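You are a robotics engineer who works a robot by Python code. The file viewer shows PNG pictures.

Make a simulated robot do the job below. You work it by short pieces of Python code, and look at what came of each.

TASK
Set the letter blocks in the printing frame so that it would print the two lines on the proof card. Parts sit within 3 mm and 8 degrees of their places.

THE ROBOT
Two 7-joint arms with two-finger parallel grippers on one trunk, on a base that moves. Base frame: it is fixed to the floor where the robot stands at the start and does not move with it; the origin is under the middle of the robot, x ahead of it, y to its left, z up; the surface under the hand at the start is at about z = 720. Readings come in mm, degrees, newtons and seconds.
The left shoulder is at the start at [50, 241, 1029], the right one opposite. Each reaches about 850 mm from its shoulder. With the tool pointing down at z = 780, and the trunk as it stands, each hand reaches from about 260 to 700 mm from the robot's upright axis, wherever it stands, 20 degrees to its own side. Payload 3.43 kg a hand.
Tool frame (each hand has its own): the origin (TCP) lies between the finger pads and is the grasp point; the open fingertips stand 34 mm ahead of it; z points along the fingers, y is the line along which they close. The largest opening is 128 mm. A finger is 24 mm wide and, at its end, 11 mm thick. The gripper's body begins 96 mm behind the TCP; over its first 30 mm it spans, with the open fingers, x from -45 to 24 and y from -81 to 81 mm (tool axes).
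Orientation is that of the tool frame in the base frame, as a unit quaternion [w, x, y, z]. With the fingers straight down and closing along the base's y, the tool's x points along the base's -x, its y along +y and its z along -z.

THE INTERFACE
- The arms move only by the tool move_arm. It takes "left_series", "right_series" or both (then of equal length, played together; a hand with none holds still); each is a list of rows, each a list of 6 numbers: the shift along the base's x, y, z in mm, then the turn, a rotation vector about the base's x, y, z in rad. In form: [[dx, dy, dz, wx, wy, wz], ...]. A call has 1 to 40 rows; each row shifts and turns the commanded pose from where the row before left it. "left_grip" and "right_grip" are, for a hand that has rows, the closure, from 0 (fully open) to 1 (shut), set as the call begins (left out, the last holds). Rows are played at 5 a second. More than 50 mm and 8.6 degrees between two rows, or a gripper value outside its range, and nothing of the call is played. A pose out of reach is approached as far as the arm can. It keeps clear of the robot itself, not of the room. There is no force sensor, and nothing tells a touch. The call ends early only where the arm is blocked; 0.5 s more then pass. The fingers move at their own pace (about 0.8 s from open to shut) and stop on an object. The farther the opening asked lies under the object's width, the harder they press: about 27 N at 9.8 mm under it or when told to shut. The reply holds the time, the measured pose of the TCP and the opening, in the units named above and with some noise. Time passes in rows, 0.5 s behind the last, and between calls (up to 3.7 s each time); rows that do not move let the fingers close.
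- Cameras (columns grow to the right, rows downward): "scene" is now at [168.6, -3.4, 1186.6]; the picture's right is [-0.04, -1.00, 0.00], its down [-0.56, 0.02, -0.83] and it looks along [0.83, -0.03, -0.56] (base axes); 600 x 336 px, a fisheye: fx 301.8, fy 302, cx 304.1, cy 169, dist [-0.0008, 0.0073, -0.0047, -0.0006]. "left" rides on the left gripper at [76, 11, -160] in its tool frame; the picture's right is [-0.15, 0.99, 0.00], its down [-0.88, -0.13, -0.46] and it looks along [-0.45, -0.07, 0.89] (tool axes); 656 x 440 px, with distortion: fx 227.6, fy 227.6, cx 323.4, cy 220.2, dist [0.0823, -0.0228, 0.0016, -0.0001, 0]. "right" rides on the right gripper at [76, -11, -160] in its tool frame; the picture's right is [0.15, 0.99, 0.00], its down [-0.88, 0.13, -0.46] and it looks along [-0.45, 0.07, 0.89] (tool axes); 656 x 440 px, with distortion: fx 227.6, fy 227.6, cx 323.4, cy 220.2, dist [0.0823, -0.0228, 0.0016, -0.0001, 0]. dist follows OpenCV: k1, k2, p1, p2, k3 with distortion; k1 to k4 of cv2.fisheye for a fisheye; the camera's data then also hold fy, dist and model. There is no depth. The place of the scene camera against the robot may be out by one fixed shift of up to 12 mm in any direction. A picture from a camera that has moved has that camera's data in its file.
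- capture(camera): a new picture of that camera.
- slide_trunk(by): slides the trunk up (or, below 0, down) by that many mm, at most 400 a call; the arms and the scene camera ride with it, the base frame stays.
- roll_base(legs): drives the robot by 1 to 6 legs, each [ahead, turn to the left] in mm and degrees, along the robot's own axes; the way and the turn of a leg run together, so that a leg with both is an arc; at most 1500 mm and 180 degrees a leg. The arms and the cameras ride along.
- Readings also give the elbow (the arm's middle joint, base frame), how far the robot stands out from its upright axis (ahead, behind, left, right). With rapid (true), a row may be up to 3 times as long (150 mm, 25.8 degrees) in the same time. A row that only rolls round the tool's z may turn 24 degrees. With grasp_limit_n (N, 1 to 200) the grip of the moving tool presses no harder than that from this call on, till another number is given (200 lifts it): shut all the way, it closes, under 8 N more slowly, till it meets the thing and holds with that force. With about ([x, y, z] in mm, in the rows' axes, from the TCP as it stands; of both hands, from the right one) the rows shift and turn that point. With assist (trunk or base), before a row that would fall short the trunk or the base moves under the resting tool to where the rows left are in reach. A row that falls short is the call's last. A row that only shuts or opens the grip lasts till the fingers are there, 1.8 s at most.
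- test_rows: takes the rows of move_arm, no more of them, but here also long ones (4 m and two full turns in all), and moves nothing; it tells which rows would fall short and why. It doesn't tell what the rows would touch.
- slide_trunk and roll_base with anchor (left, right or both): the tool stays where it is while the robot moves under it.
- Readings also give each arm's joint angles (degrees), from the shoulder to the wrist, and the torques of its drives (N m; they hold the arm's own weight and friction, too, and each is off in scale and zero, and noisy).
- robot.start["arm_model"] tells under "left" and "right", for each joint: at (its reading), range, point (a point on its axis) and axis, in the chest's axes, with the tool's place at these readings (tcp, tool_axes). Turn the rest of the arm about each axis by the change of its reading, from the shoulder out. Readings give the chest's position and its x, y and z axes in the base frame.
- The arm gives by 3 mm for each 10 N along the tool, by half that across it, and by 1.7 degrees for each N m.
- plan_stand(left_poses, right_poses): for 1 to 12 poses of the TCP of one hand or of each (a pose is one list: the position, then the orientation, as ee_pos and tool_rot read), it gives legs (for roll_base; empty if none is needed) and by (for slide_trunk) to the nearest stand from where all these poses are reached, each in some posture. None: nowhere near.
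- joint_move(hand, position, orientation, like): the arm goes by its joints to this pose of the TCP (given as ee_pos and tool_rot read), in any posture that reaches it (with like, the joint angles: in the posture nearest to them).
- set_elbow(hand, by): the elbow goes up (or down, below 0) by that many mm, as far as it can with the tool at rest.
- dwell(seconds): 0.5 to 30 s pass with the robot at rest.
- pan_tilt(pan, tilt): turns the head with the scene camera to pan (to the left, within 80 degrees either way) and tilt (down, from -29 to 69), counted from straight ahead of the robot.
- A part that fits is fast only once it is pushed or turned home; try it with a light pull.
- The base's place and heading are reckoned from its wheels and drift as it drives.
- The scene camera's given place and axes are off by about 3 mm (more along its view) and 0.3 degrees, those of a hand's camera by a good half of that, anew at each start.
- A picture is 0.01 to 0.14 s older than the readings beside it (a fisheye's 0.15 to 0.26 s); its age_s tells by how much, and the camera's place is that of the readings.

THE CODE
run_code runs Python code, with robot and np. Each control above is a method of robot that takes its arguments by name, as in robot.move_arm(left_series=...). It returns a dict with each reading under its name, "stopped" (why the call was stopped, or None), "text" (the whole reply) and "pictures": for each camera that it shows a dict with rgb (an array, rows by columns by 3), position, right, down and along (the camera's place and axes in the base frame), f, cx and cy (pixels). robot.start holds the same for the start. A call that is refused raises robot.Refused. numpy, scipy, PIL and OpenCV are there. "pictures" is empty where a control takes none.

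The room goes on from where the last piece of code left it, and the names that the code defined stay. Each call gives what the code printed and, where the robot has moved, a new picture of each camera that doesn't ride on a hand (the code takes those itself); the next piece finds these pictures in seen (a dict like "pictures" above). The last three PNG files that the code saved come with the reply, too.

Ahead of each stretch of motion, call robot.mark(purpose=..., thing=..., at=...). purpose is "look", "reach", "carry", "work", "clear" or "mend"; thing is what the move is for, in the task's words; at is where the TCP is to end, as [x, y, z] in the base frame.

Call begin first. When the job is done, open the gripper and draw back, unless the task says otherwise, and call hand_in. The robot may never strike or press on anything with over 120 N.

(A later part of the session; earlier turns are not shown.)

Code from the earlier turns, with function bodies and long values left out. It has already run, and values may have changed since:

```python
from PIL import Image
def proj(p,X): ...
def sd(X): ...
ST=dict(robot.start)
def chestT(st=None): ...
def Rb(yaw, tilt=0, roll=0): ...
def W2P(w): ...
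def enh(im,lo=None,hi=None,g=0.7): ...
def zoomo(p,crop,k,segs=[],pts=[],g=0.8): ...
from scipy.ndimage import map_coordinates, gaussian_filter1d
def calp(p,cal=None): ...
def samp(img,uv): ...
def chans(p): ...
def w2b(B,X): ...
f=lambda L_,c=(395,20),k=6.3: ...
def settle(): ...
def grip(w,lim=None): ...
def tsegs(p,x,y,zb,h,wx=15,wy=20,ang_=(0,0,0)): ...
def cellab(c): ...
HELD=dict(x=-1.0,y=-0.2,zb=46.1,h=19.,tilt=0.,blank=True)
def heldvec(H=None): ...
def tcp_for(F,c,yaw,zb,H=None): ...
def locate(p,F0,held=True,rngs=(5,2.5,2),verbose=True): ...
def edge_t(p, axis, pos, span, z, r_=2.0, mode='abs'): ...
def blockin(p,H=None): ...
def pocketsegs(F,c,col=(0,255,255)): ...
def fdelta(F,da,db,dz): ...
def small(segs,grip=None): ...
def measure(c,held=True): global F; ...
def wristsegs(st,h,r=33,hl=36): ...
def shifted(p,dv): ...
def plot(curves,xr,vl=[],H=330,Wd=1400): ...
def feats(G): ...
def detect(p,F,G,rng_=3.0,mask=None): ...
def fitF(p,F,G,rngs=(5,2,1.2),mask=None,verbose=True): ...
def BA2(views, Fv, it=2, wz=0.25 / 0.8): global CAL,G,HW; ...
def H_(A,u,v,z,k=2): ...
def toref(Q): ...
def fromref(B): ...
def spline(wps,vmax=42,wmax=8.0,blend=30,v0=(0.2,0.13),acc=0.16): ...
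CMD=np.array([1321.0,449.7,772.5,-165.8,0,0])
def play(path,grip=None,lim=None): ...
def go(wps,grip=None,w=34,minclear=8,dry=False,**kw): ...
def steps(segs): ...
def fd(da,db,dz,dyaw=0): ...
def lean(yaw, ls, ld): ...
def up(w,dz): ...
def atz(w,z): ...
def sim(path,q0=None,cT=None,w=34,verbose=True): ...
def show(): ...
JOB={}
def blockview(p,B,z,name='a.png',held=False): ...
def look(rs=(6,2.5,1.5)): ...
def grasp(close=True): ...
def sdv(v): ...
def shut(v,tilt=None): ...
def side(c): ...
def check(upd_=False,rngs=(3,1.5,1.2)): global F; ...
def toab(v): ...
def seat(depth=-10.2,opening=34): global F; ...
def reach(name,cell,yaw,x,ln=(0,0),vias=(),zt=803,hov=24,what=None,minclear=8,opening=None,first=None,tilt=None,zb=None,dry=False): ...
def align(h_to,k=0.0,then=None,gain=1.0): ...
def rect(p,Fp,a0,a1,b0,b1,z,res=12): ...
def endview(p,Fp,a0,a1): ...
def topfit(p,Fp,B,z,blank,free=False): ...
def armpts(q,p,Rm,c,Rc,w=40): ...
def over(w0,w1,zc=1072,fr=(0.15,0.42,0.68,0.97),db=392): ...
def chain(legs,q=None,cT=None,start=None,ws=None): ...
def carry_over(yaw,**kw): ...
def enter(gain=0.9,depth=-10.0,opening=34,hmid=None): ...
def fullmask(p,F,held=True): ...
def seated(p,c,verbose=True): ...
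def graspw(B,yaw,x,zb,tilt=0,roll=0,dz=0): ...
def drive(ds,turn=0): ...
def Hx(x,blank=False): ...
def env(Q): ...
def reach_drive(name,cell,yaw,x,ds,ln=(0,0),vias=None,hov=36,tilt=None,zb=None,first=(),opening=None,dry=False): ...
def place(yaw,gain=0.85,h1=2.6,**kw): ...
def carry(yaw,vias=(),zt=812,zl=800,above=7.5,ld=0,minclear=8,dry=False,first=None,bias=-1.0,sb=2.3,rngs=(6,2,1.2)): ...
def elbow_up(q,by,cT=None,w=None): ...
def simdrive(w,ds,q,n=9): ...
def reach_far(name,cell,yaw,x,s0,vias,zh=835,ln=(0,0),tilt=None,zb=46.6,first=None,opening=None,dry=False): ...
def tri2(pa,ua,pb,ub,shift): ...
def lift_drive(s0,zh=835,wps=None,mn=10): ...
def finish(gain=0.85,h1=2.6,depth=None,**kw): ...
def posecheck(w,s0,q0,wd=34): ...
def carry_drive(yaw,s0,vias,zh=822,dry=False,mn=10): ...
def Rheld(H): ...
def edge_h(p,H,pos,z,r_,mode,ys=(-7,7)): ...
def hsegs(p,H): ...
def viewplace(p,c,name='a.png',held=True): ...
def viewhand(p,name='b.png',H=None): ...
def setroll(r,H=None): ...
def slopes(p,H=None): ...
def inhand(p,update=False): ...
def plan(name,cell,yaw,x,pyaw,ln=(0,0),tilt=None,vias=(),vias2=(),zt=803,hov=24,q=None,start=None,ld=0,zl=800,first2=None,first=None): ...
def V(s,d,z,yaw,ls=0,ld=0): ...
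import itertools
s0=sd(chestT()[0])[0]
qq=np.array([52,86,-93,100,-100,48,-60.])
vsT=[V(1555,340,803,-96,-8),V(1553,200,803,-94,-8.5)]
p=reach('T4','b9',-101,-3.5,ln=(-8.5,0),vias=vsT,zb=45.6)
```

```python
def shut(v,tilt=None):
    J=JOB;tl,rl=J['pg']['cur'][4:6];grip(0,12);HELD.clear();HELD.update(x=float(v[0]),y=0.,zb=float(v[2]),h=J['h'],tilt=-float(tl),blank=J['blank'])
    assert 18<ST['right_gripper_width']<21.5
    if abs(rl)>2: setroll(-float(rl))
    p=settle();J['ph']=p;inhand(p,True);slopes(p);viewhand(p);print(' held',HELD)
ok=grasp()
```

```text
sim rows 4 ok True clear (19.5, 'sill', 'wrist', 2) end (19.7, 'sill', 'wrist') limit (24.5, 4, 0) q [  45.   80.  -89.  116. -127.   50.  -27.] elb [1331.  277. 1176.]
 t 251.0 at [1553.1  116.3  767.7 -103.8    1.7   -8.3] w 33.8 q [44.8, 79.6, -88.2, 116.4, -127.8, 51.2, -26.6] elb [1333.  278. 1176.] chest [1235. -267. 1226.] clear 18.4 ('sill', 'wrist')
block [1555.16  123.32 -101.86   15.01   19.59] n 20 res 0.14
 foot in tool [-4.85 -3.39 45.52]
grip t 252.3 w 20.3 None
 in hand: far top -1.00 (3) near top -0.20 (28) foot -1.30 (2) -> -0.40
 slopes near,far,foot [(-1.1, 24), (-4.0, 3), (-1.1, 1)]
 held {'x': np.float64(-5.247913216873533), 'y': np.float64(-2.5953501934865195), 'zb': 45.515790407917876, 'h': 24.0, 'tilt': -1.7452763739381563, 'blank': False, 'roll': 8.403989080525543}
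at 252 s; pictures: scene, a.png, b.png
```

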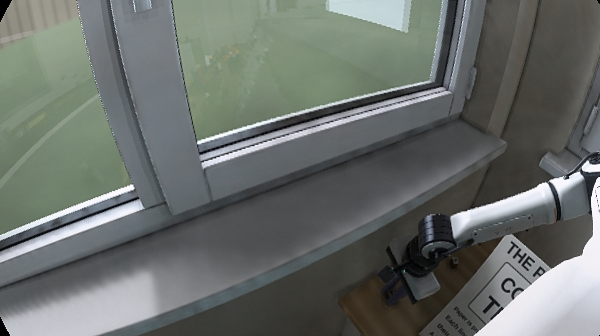

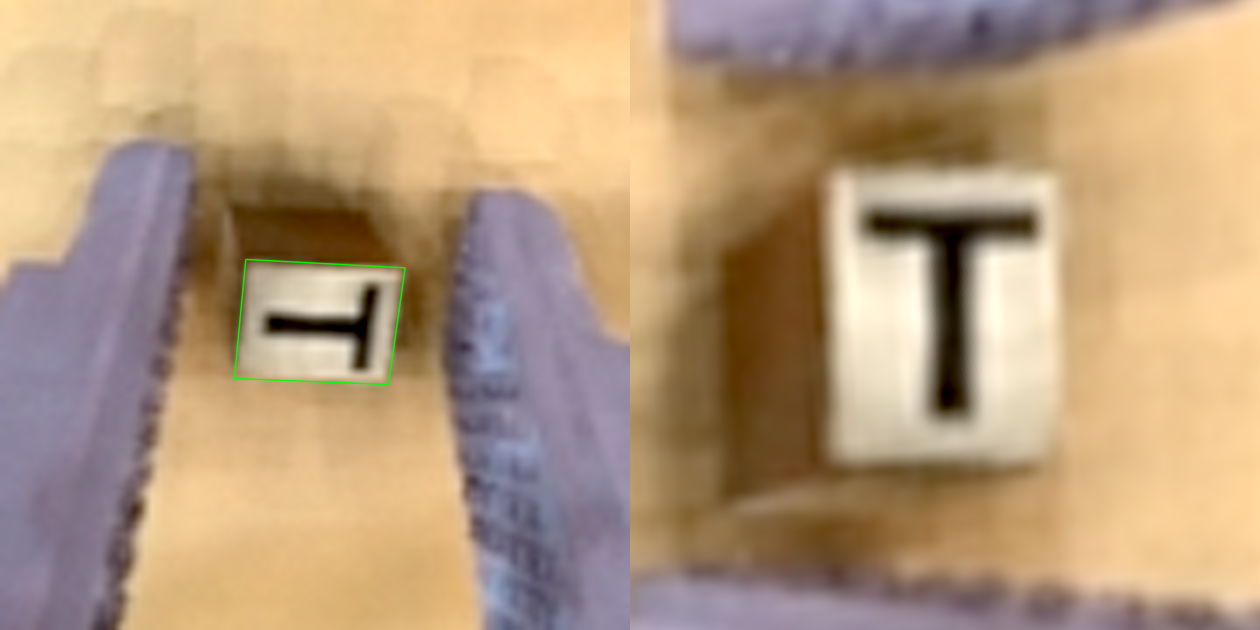

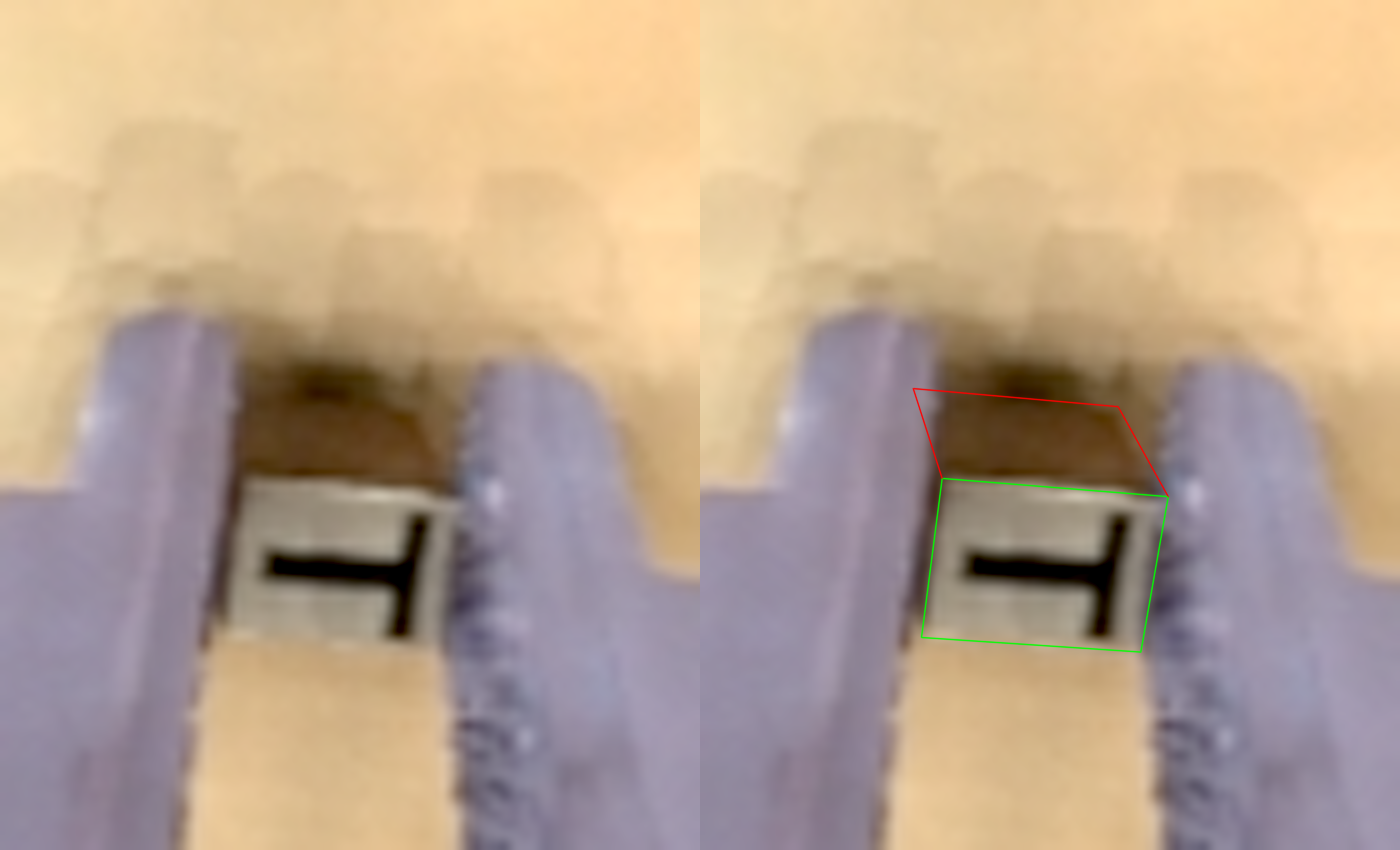

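```python
p=carry(-166,vias=[atz(v,806) for v in vsT[::-1]],zl=802,above=6,sb=1.8,bias=0);slopes(p)
```

```text
sim rows 19 ok True clear (17.5, 'card', 'hand', 5) end (71.1, 'sill', 'hand') limit (24.2, 4, 2) q [  41.  103. -100.   85.  -75.   29.  -39.] elb [1242.  280. 1264.]
 t 256.5 at [1401.1  424.1  795.  -166.     1.6   -8.6] w 20.1 q [46.8, 104.7, -102.1, 86.4, -78.5, 31.2, -36.8] elb [1230.  280. 1262.] chest [1234. -267. 1224.] clear 70.2 ('sill', 'hand')
frame [1323.58  424.33   14.16] dz,tilts [-0.52  0.    0.01] (3dof [1323.47  424.34   14.14] ) n [ 6 17] res 0.05
 in hand: far top 0.10 (32) near top -0.10 (18) foot 0.10 (7) -> 0.00
 ERR a,b,h,yaw [ 1.15  2.17  9.29 -0.1 ] cmd-read [ 0.46 -2.65 -3.78  0.05] tq [0.74, 8.28, 4.43, -2.37, -0.1, -0.13, -0.06]
 slopes near,far,foot [(-4.0, 16), (-2.9, 30), (-1.1, 5)]
at 257 s; pictures: scene, a.png
```

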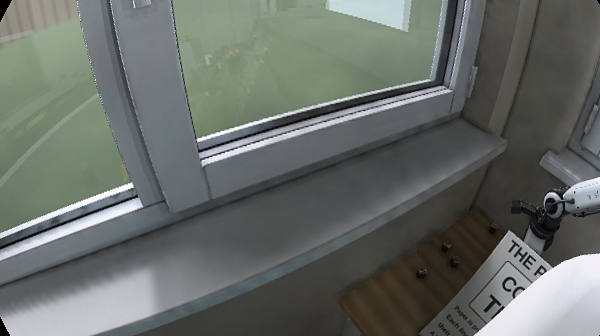

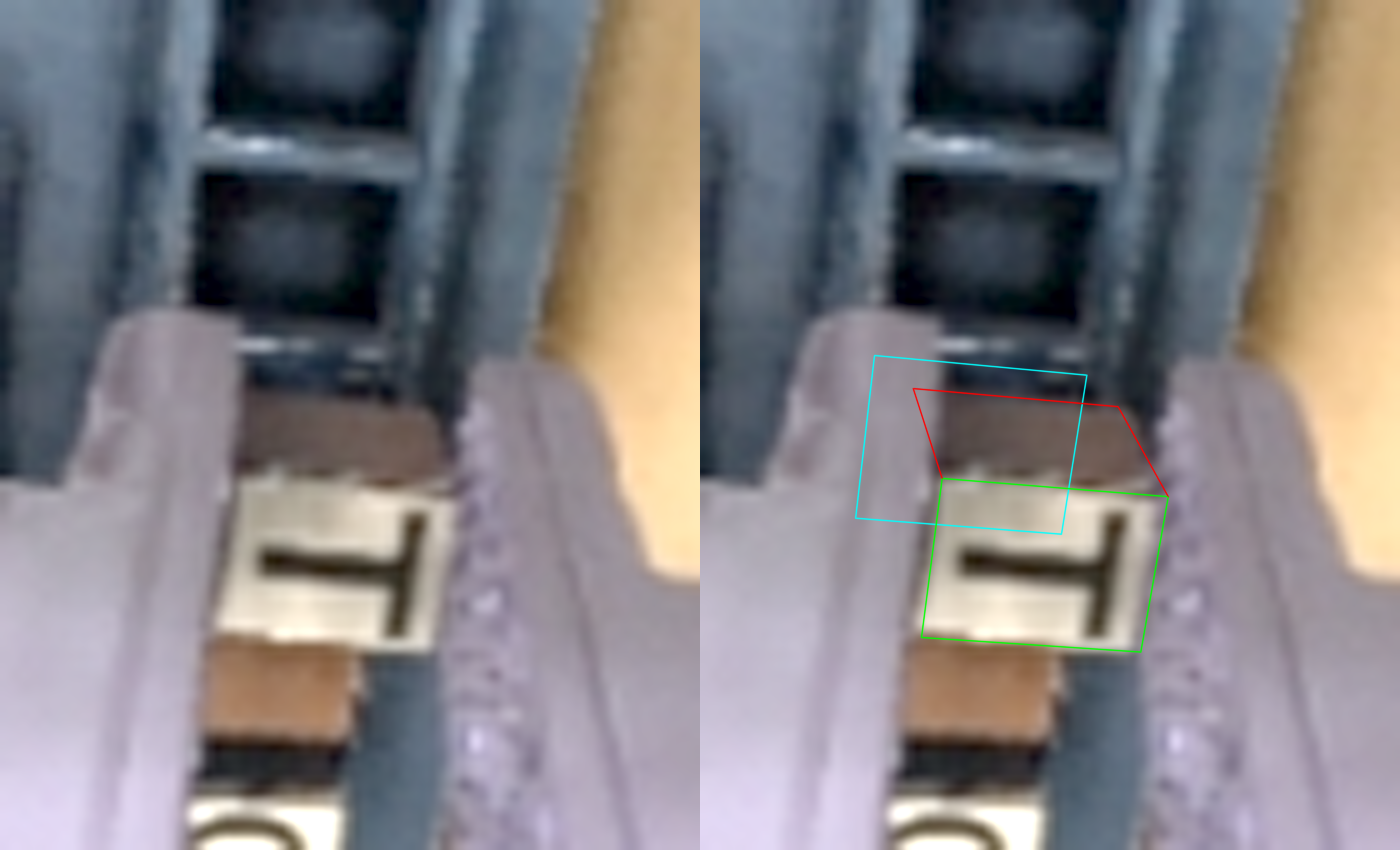

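```python
def edge_y(p,H,sg=1,zs=(-9,-1),r_=2.5,mode='r'):
    # vertical edge of the near face at y=sg*10, near the foot: offset in y
    q=calp(dict(p,tool=(np.zeros(3),np.eye(3))));ch=chans(p);tt=np.arange(-r_-1,r_+1.01,0.1)
    T_,L_=np.meshgrid(sg*(10+tt),np.linspace(*zs,15));X=heldvec(H)+np.stack([np.full_like(T_,7.5),T_,L_],-1).reshape(-1,3)@Rheld(H).T
    uv=proj(q,X);pr=np.array([samp(c,uv).reshape(T_.shape).mean(0) for c in ch['rgb']]);g=gaussian_filter1d(pr,2,order=1,mode='nearest',axis=1)
    sc=-g[0] if mode=='r' else g[2]-g[0];j=10+sc[10:-10].argmax();return round(sg*tt[j],2),round(sc[j]*10)
ims=[]
for r in (8.4,6,4,2,0):
    H=dict(HELD);setroll(r,H);print(r,'y',round(H['y'],2),edge_y(p,H),edge_y(p,H,mode='rb'),end='');slopes(p,H)
    if r in (6,4,2): ims.append(zoomo(calp(p),(305,178,345,222),14,hsegs(p,H),g=.6))
Image.fromarray(np.hstack(ims)).save('b.png')
```

```text
8.4 y -2.59 (np.float64(0.8), 7) (np.float64(1.3), 2) slopes near,far,foot [(-4.0, 16), (-2.9, 30), (-1.1, 5)]
6 y -1.86 (np.float64(0.2), 7) (np.float64(0.7), 3) slopes near,far,foot [(-2.3, 16), (-1.1, 30), (-1.1, 6)]
4 y -1.24 (np.float64(-0.2), 7) (np.float64(0.2), 3) slopes near,far,foot [(-1.7, 16), (-0.6, 30), (0.0, 6)]
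2 y -0.62 (np.float64(-0.6), 7) (np.float64(-0.2), 3) slopes near,far,foot [(-1.1, 16), (0.0, 30), (0.6, 6)]
0 y -0.0 (np.float64(-1.1), 7) (np.float64(-0.7), 3) slopes near,far,foot [(0.0, 16), (1.1, 30), (1.1, 6)]
at 257 s; pictures: b.png
```

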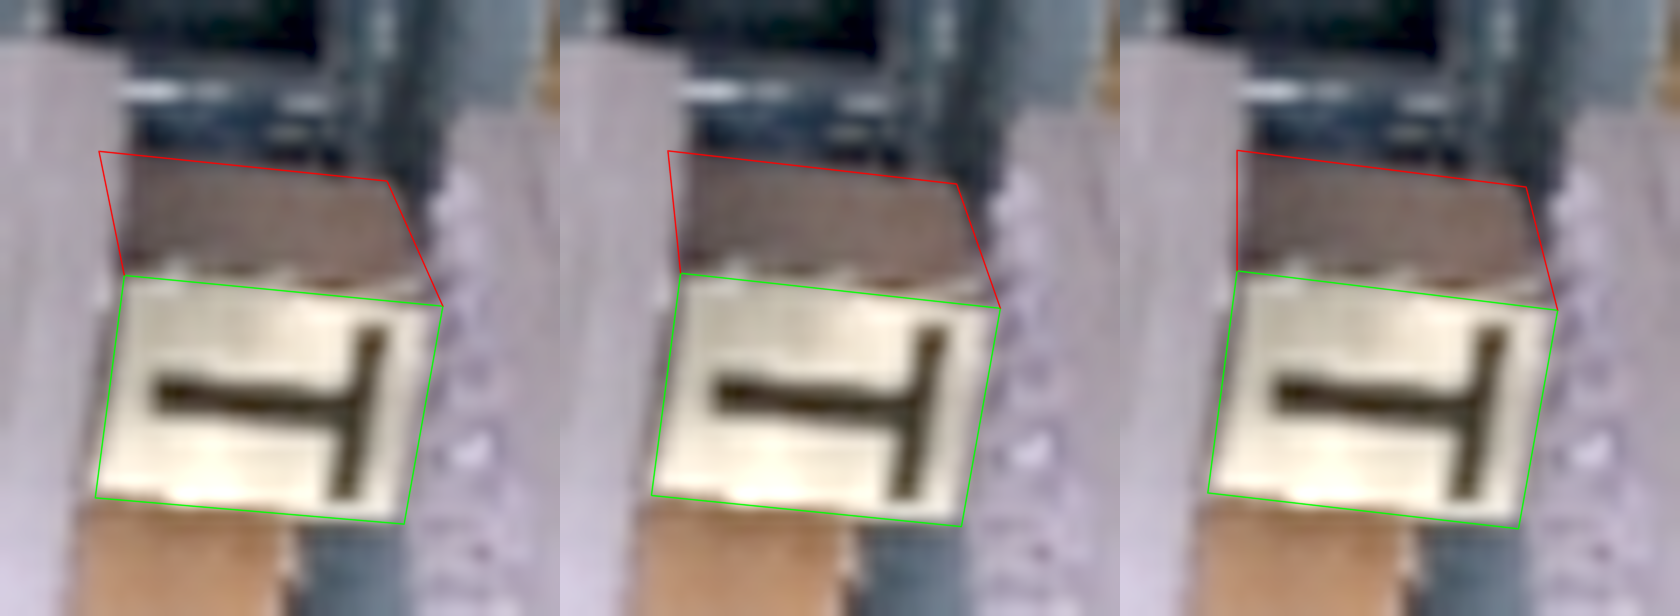

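```python
def realign(h_to,tl,rl,gain=0.85,da=0.0,n=3):
    p=JOB['p'];e=p['err'];P,Rm=W2P(CMD);foot=sd(P+Rm@heldvec())+fd((da-e[0])*gain,-e[1]*gain,h_to-e[2])[:3]
    w=CMD.copy();w[4:6]=tl,rl;w[3]-=e[3] if abs(e[3])>0.4 else 0;w[:3]=foot-sdv(Rb(*w[3:])@heldvec())
    path=np.linspace(CMD,w,n+1);q,worst,ok,lm=sim(path,w=20);assert worst[0]>8 and ok
    play(path);return check()
setroll(2.0);p=check()
p=realign(6.5,CMD[4],-2.0,da=0.8);slopes(p);print(edge_y(p,HELD))
```

```text
in hand: far top 0.20 (34) near top 0.00 (20) foot 0.10 (8) -> 0.10
 ERR a,b,h,yaw [ 1.14  4.12  9.59 -0.08] cmd-read [ 0.46 -2.65 -3.78  0.05] tq [0.74, 8.28, 4.43, -2.37, -0.1, -0.13, -0.06]
 sim rows 3 ok True clear (63.4, 'sill', 'hand', 3) end (63.4, 'sill', 'hand') limit (41.5, 3, 3) q [  51.  101. -105.   78.  -63.   38.  -52.] elb [1242.  282. 1246.]
 in hand: far top 0.10 (34) near top 0.10 (14) foot -0.10 (8) -> 0.10
 ERR a,b,h,yaw [ 1.63 -0.09  5.52 -0.1 ] cmd-read [-0.18 -0.34 -1.98  0.  ] tq [0.79, 7.53, 4.62, -2.61, -0.08, -0.08, -0.01]
 slopes near,far,foot [(-1.1, 13), (0.0, 28), (2.3, 6)]
(np.float64(-0.6), 7)
at 257 s; pictures: scene, a.png
```

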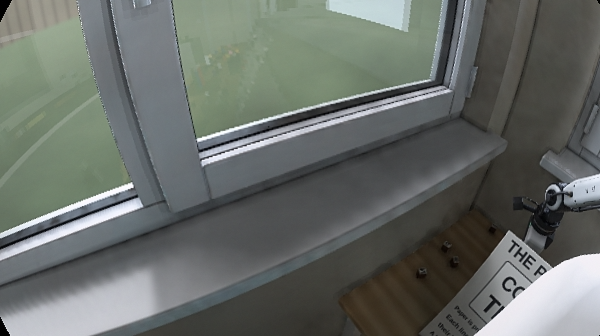

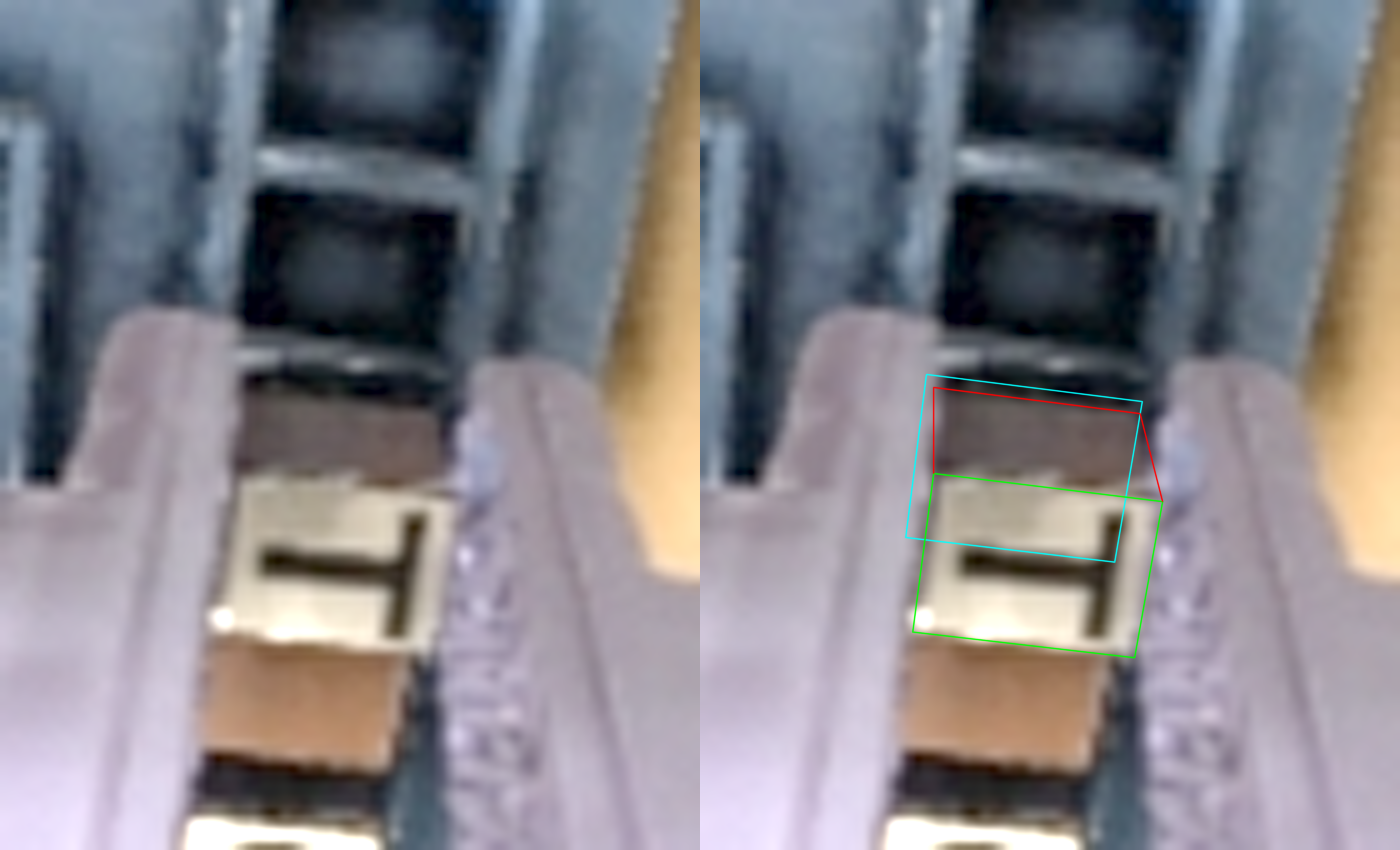

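```python
p=finish(h1=1.2,depth=-8.8)
```

```text
in hand: far top 0.20 (34) near top 0.10 (14) foot 0.00 (8) -> 0.15
 ERR a,b,h,yaw [ 0.77 -0.13  3.51 -0.03] cmd-read [-2.02 -1.15 -3.43  0.07] tq [0.85, 7.24, 4.36, -2.72, -0.08, -0.07, -0.01]
 in hand: far top 0.00 (28) near top -0.30 (15) foot 0.00 (4) -> -0.15
 ERR a,b,h,yaw [-0.74 -0.23 -4.31 -0.2 ] cmd-read [-0.54 -0.34 -3.26  0.1 ] tq [0.75, 7.48, 3.94, -3.07, -0.08, 0.05, -0.03]
 in hand: far top 0.00 (28) near top -0.30 (15) foot 0.00 (4) -> -0.15
 in hand: far top 0.00 (39) near top -0.40 (14) foot -1.80 (4) -> -0.20
 ERR a,b,h,yaw [ 0.27 -0.04 -8.59 -0.18] cmd-read [-1.62 -0.03 -3.44  0.14] tq [0.68, 7.11, 3.36, -2.4, -0.1, -0.14, 0.0]
grip t 261.6 w 34.6 None
 seated b9 [ 0.04 -0.23] turn -0.9
at 262 s; pictures: scene, a.png
```

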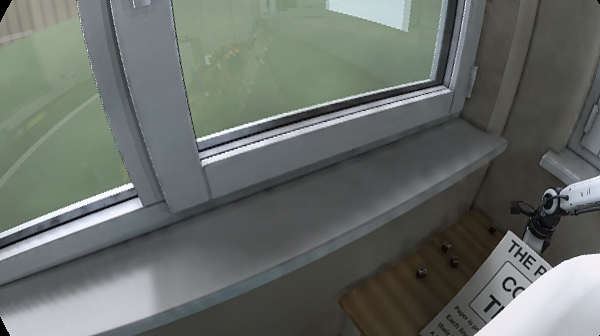

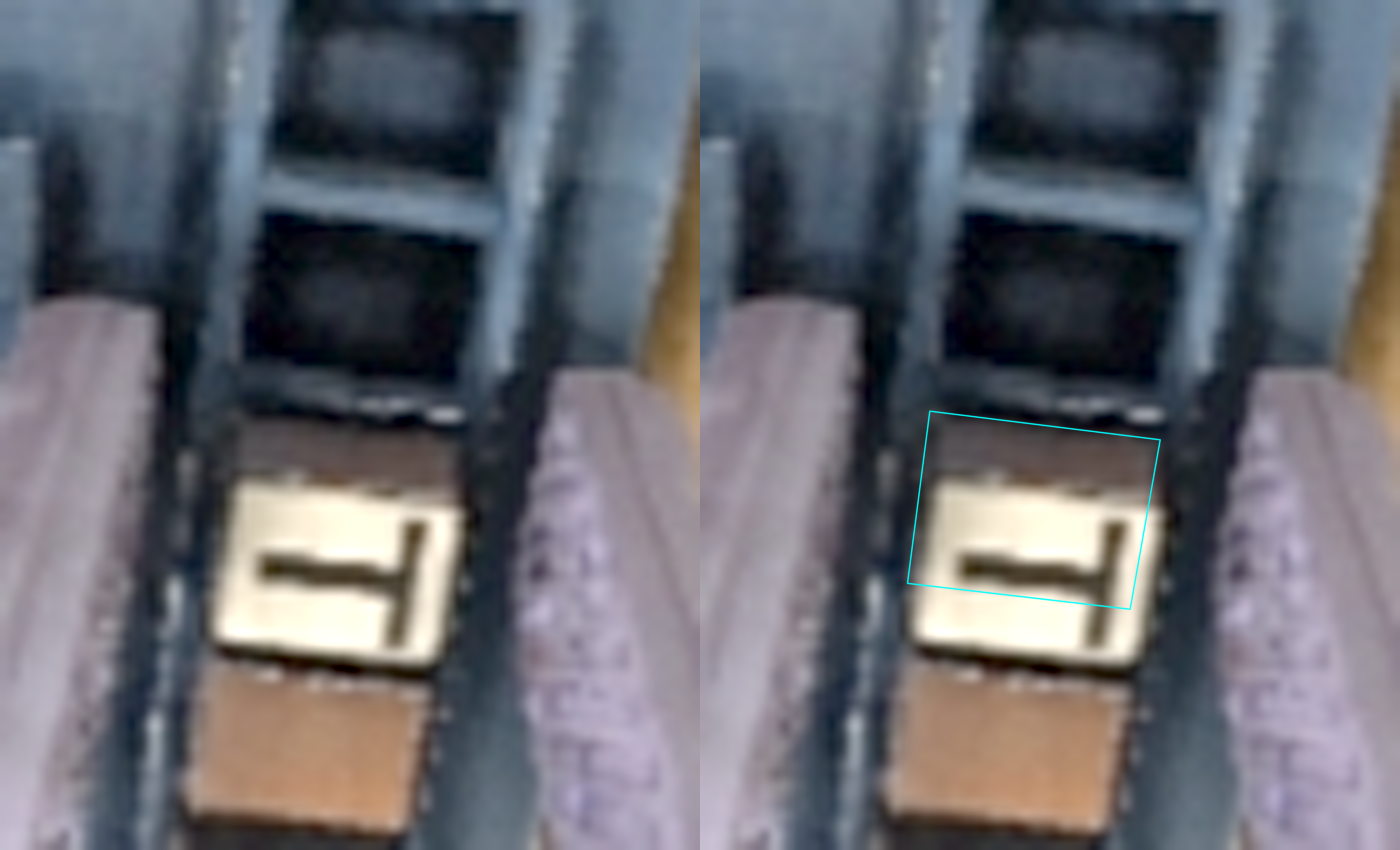

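```python
for vsW in [[],[V(1445,400,803,-235)],[V(1460,385,803,-255)]]:
    q,w=plan('W','b10',-306,-3.5,-166,vias=vsW,vias2=[atz(v,808) for v in vsW[::-1]])
```

```text
W b10 g [1522.5  335.7  767.6 -305.9    0.    -0. ] tg [1417.6  424.1  793.4 -166.     0.    -0. ]
 sim rows 23 ok True clear (23.7, 'sill', 'flange', 22) end (25.0, 'sill', 'flange') limit (39.7, 3, 0) q [ 47.  91. -85.  85. -86.  52. 118.] elb [1291.  285. 1213.]
 sim rows 3 ok True clear (25.0, 'sill', 'flange', 0) end (25.2, 'sill', 'wrist') limit (53.7, 7, 0) q [ 45.  88. -87.  82. -85.  48. 118.] elb [1302.  284. 1201.]
 sim rows 23 ok True clear (25.2, 'sill', 'wrist', 0) end (58.9, 'sill', 'hand') limit (45.8, 2, 20) q [  48.   99. -100.   75.  -65.   44.  -50.] elb [1255.  284. 1240.]
 sim rows 2 ok True clear (58.9, 'sill', 'hand', 0) end (59.6, 'sill', 'wrist') limit (45.4, 3, 2) q [  48.   96. -102.   73.  -62.   42.  -51.] elb [1264.  285. 1231.]
W b10 g [1522.5  335.7  767.6 -305.9    0.    -0. ] tg [1417.6  424.1  793.4 -166.     0.    -0. ]
 sim rows 23 ok True clear (23.7, 'sill', 'flange', 22) end (25.0, 'sill', 'flange') limit (39.7, 3, 0) q [ 46.  91. -85.  85. -86.  52. 118.] elb [1291.  285. 1213.]
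 sim rows 3 ok True clear (25.0, 'sill', 'flange', 0) end (25.2, 'sill', 'wrist') limit (53.7, 7, 0) q [ 45.  88. -87.  82. -85.  48. 118.] elb [1302.  284. 1201.]
 sim rows 23 ok True clear (25.2, 'sill', 'wrist', 0) end (58.9, 'sill', 'hand') limit (45.7, 2, 20) q [  49.   99. -100.   75.  -65.   44.  -50.] elb [1254.  284. 1239.]
 sim rows 2 ok True clear (58.9, 'sill', 'hand', 0) end (59.6, 'sill', 'wrist') limit (44.8, 3, 2) q [  48.   97. -102.   73.  -63.   42.  -51.] elb [1264.  285. 1231.]
W b10 g [1522.5  335.7  767.6 -305.9    0.    -0. ] tg [1417.6  424.1  793.4 -166.     0.    -0. ]
 sim rows 23 ok True clear (23.7, 'sill', 'flange', 22) end (25.0, 'sill', 'flange') limit (39.7, 3, 0) q [ 46.  91. -85.  85. -86.  52. 118.] elb [1292.  285. 1213.]
 sim rows 3 ok True clear (25.0, 'sill', 'flange', 0) end (25.2, 'sill', 'wrist') limit (53.7, 7, 0) q [ 45.  88. -86.  82. -85.  48. 118.] elb [1302.  284. 1201.]
 sim rows 23 ok True clear (25.2, 'sill', 'wrist', 0) end (58.9, 'sill', 'hand') limit (45.7, 2, 20) q [  49.   99. -100.   75.  -65.   44.  -50.] elb [1255.  284. 1239.]
 sim rows 2 ok True clear (58.9, 'sill', 'hand', 0) end (59.6, 'sill', 'wrist') limit (44.9, 3, 2) q [  48.   97. -102.   73.  -63.   42.  -51.] elb [1264.  285. 1231.]
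at 262 s; pictures: none, as the robot has not moved
```

```python
p=reach('W','b10',-306,-3.5,zb=46.2)
Image.fromarray(enh(p['f32'])).resize((1312,880),Image.BICUBIC).save('b.png');pW=p
```

```text
sim rows 23 ok True clear (23.7, 'sill', 'flange', 22) end (25.1, 'sill', 'flange') limit (39.7, 3, 0) q [ 47.  91. -85.  85. -86.  51. 118.] elb [1292.  285. 1213.]
 t 266.7 at [1525.6  336.   794.7 -305.7    0.    -0.5] w 34.6 q [40.8, 90.5, -78.7, 85.0, -85.4, 52.7, 117.9] elb [1290.  287. 1213.] chest [1234. -267. 1224.] clear 19.8 ('sill', 'flange')
block [1523.37  333.43   53.69   14.99   19.63] n 20 res 0.19
 block vs hand [-0.95  2.06] yaw -0.7 cmd-read [-1.96  0.29 -2.12 -0.23]
at 267 s; pictures: scene, a.png, b.png
```

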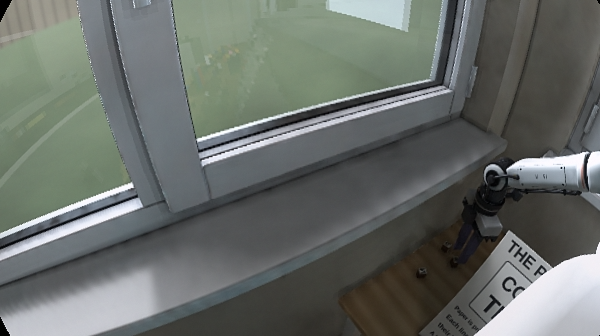

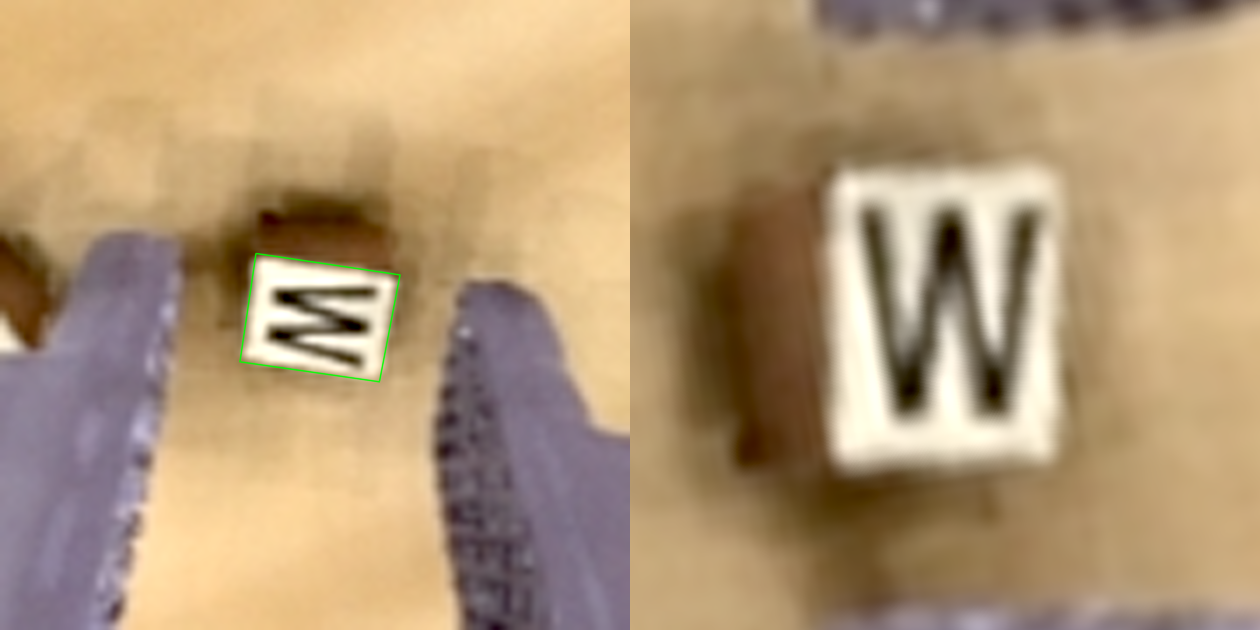

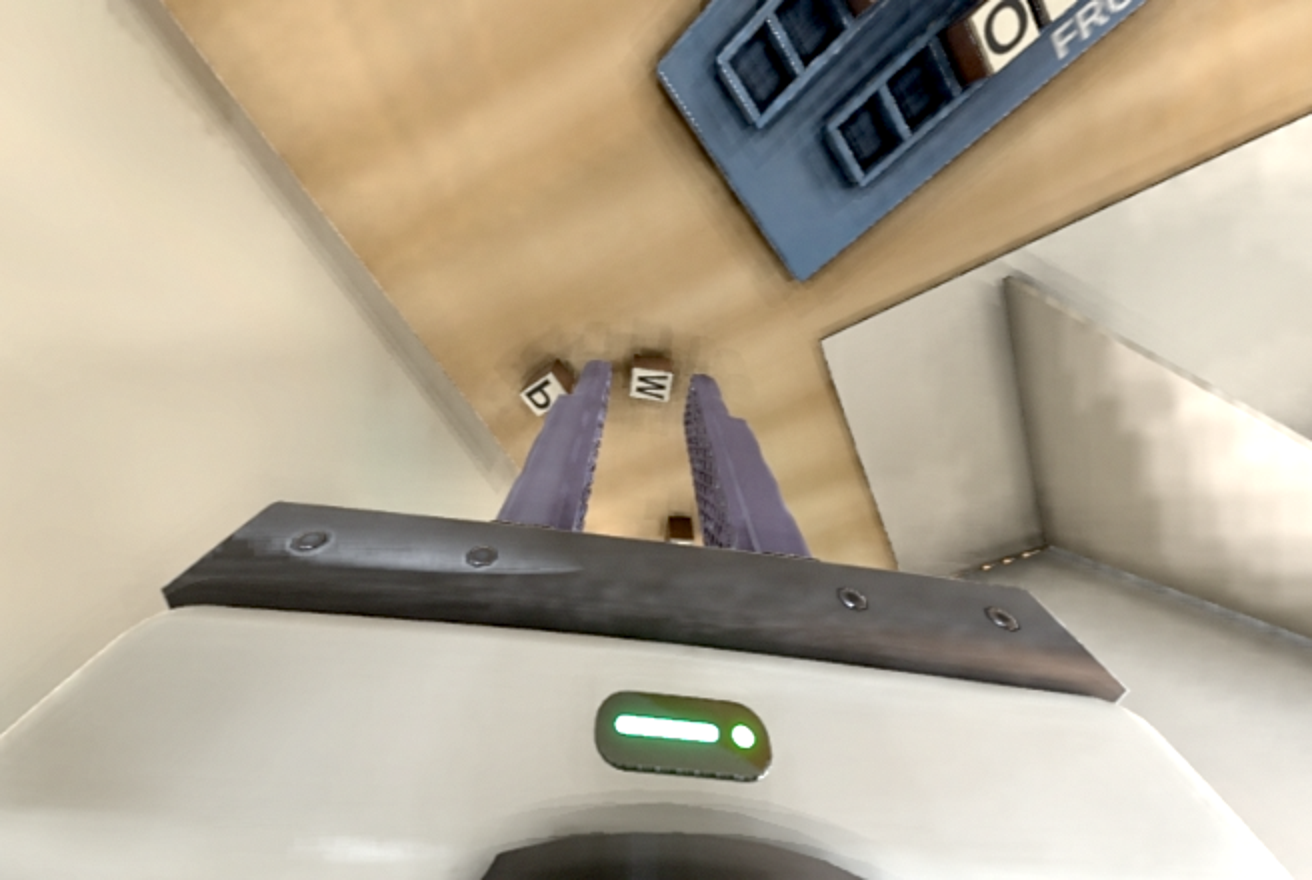

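```python
ok=grasp()
if ok: p=carry(-166,above=6,sb=1.8,bias=0);slopes(p)
```

```text
sim rows 4 ok True clear (25.1, 'sill', 'flange', 0) end (27.3, 'sill', 'wrist') limit (53.6, 7, 1) q [ 39.  88. -81.  82. -85.  48. 118.] elb [1300.  284. 1201.]
 t 267.9 at [1522.3  336.6  770.4 -306.1   -0.1   -0.5] w 34.6 q [39.0, 88.0, -79.9, 82.2, -85.0, 49.8, 117.6] elb [1302.  285. 1202.] chest [1234. -267. 1224.] clear 23.9 ('sill', 'wrist')
block [1522.26  333.     52.95   15.02   19.47] n 20 res 0.18
 foot in tool [-2.84  0.31 49.66]
grip t 269.3 w 19.6 None
 in hand: far top 0.10 (6) near top 0.40 (22) foot -0.70 (1) -> 0.20
 slopes near,far,foot [(-0.6, 18), (-3.4, 3), (5.2, 1)]
 held {'x': np.float64(-2.642946794459287), 'y': 0.0, 'zb': 49.65914340579757, 'h': 24.0, 'tilt': -0.04598983785810869, 'blank': False}
 sim rows 23 ok True clear (27.3, 'sill', 'wrist', 0) end (57.5, 'sill', 'hand') limit (45.9, 2, 20) q [ 42.  99. -94.  75. -63.  43. -50.] elb [1258.  284. 1244.]
 t 274.4 at [1419.5  424.2  801.8 -165.8   -0.2   -0.2] w 19.6 q [42.8, 99.6, -94.1, 76.2, -64.4, 44.0, -49.5] elb [1256.  287. 1248.] chest [1236. -265. 1225.] clear 52.7 ('sill', 'hand')
frame [1323.78  423.25   14.09] dz,tilts [-0.64  0.01 -0.02] (3dof [1323.55  423.04   13.98] ) n [ 4 12] res 0.09
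 in hand: far top -1.50 (5) near top 0.20 (16) foot 0.10 (13) -> -0.02
 ERR a,b,h,yaw [ 1.3   1.16 11.56  0.1 ] cmd-read [-0.04 -1.16 -6.19 -0.15] tq [1.62, 8.5, 4.67, -3.61, -0.03, 0.07, -0.05]
 slopes near,far,foot [(-1.7, 10), (9.7, 15), (0.0, 11)]
at 274 s; pictures: scene, b.png, a.png
```

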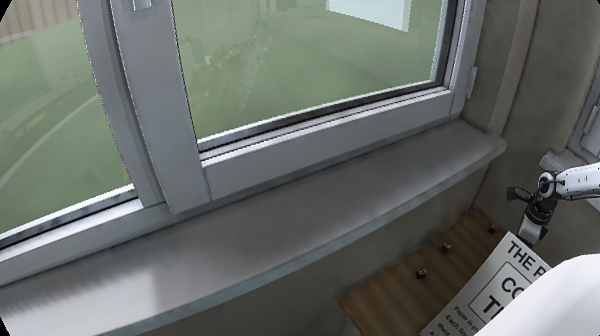

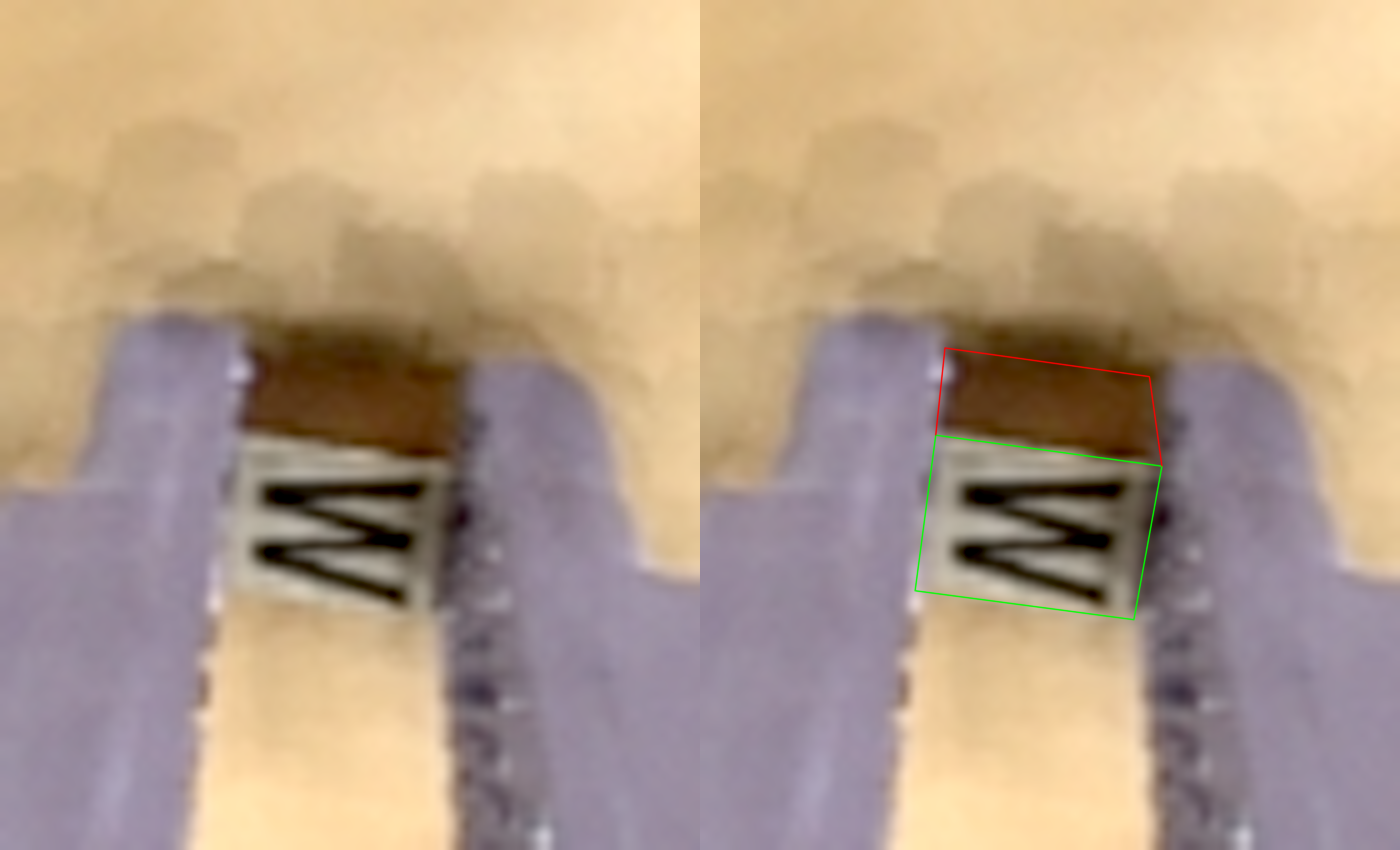

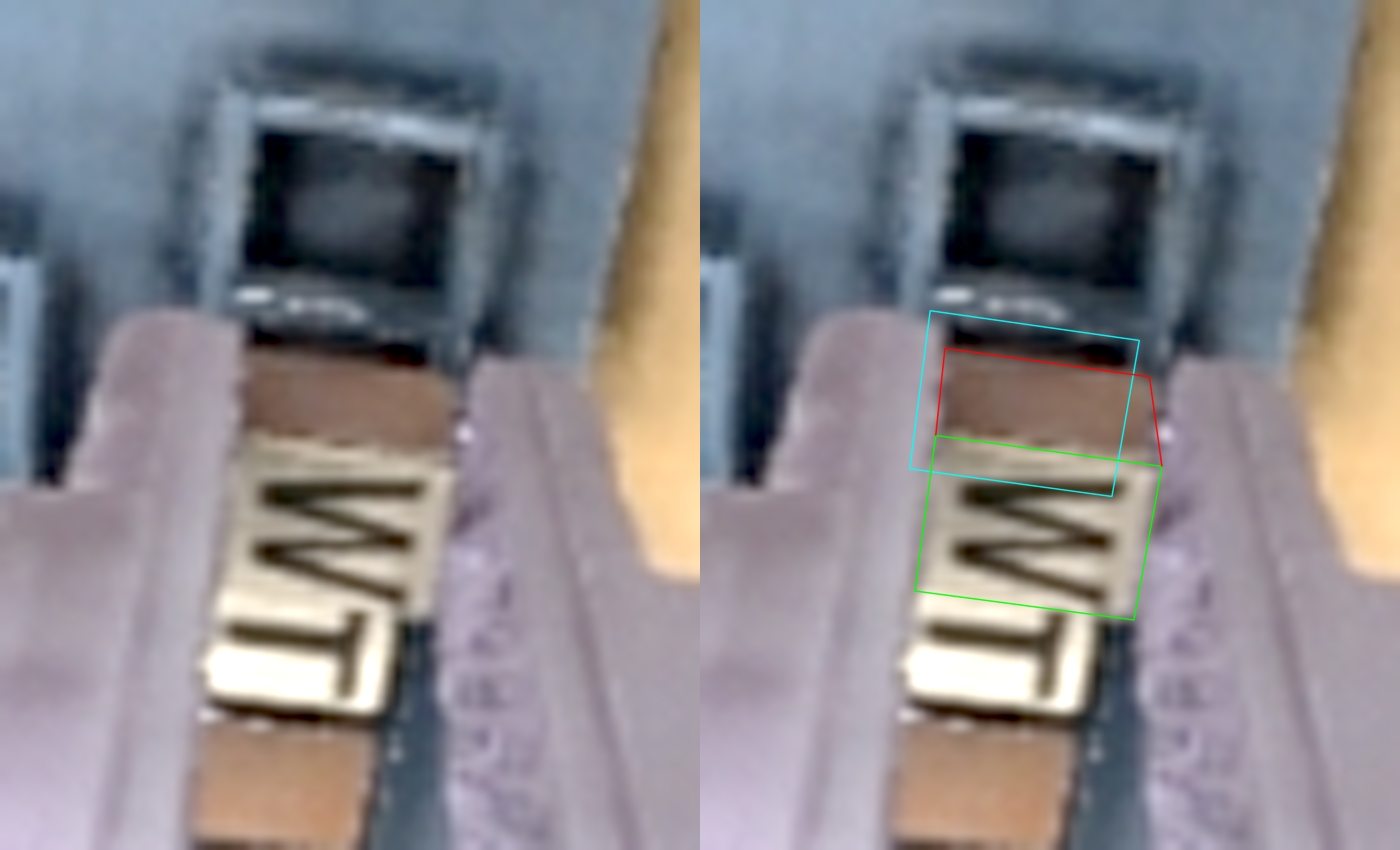

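```python
p=align(6.0,gain=0.8)
```

```text
in hand: far top -1.50 (1) near top 0.20 (15) foot 0.10 (10) -> 0.00
 ERR a,b,h,yaw [ 0.88  0.88  3.83 -0.12] cmd-read [-1.74 -1.91 -3.9  -0.15] tq [1.46, 8.71, 4.51, -3.05, -0.09, -0.06, 0.0]
at 275 s; pictures: scene, a.png
```

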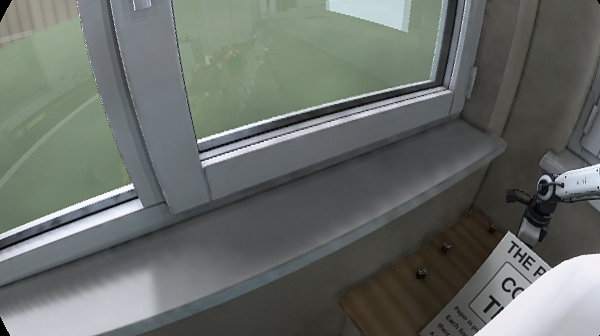

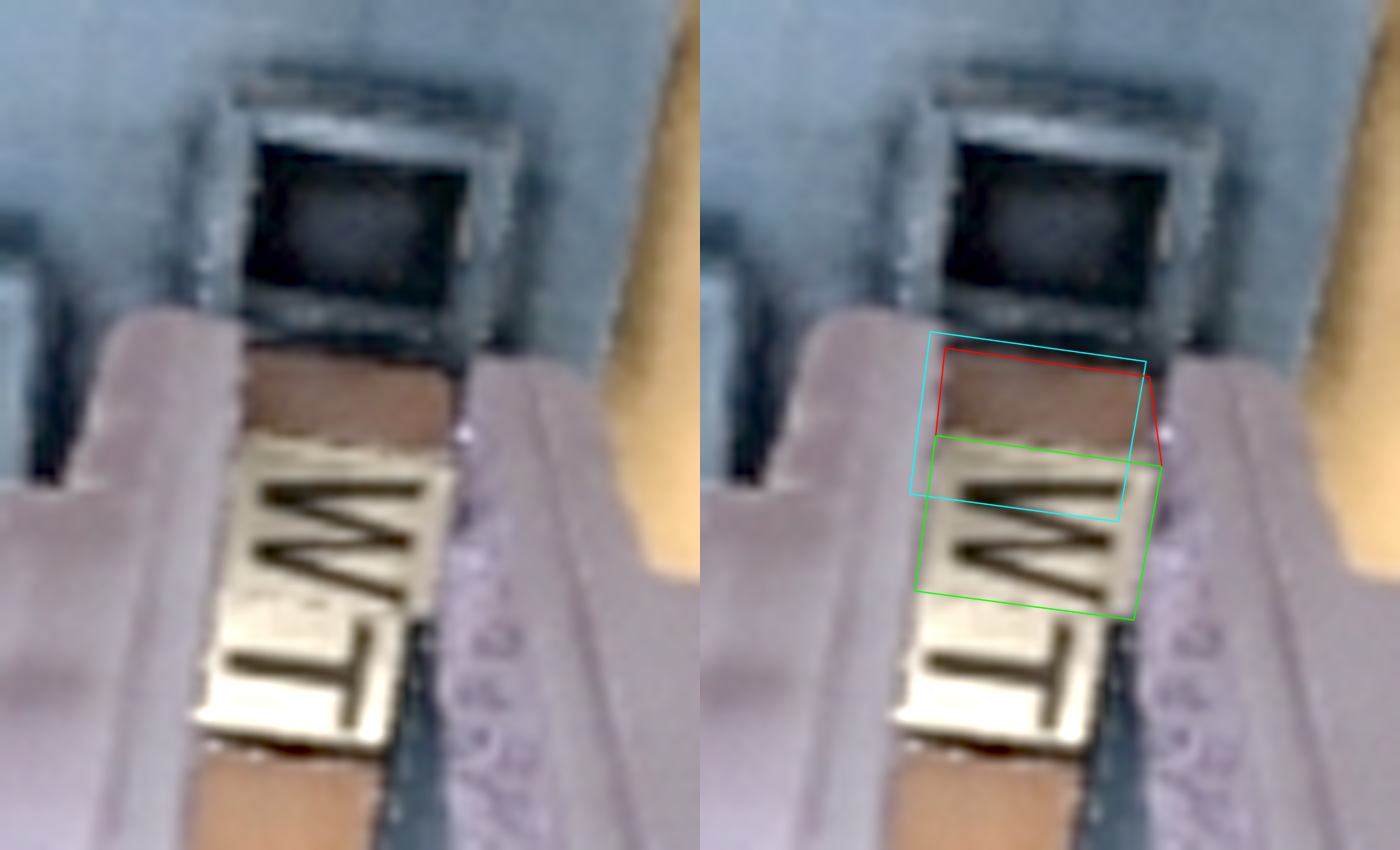

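```python
p=enter(gain=0.55,depth=-9.2)
```

```text
in hand: far top 0.00 (32) near top 0.20 (14) foot -0.60 (8) -> 0.10
 ERR a,b,h,yaw [ 0.11  0.6  -4.3   0.01] cmd-read [-1.15 -0.65 -3.53 -0.06] tq [1.85, 8.25, 4.81, -3.23, -0.03, -0.05, 0.0]
 in hand: far top 0.00 (32) near top 0.20 (14) foot -0.60 (8) -> 0.10
 in hand: far top 0.00 (33) near top 0.20 (13) foot -1.80 (6) -> 0.10
 ERR a,b,h,yaw [-0.01  0.25 -9.34  0.03] cmd-read [-1.49 -2.15 -2.99 -0.09] tq [1.57, 7.39, 4.05, -2.99, 0.15, -0.18, -0.04]
grip t 277.5 w 34.7 None
 seated b10 [0.51 0.01] turn -0.5
at 278 s; pictures: scene, a.png
```

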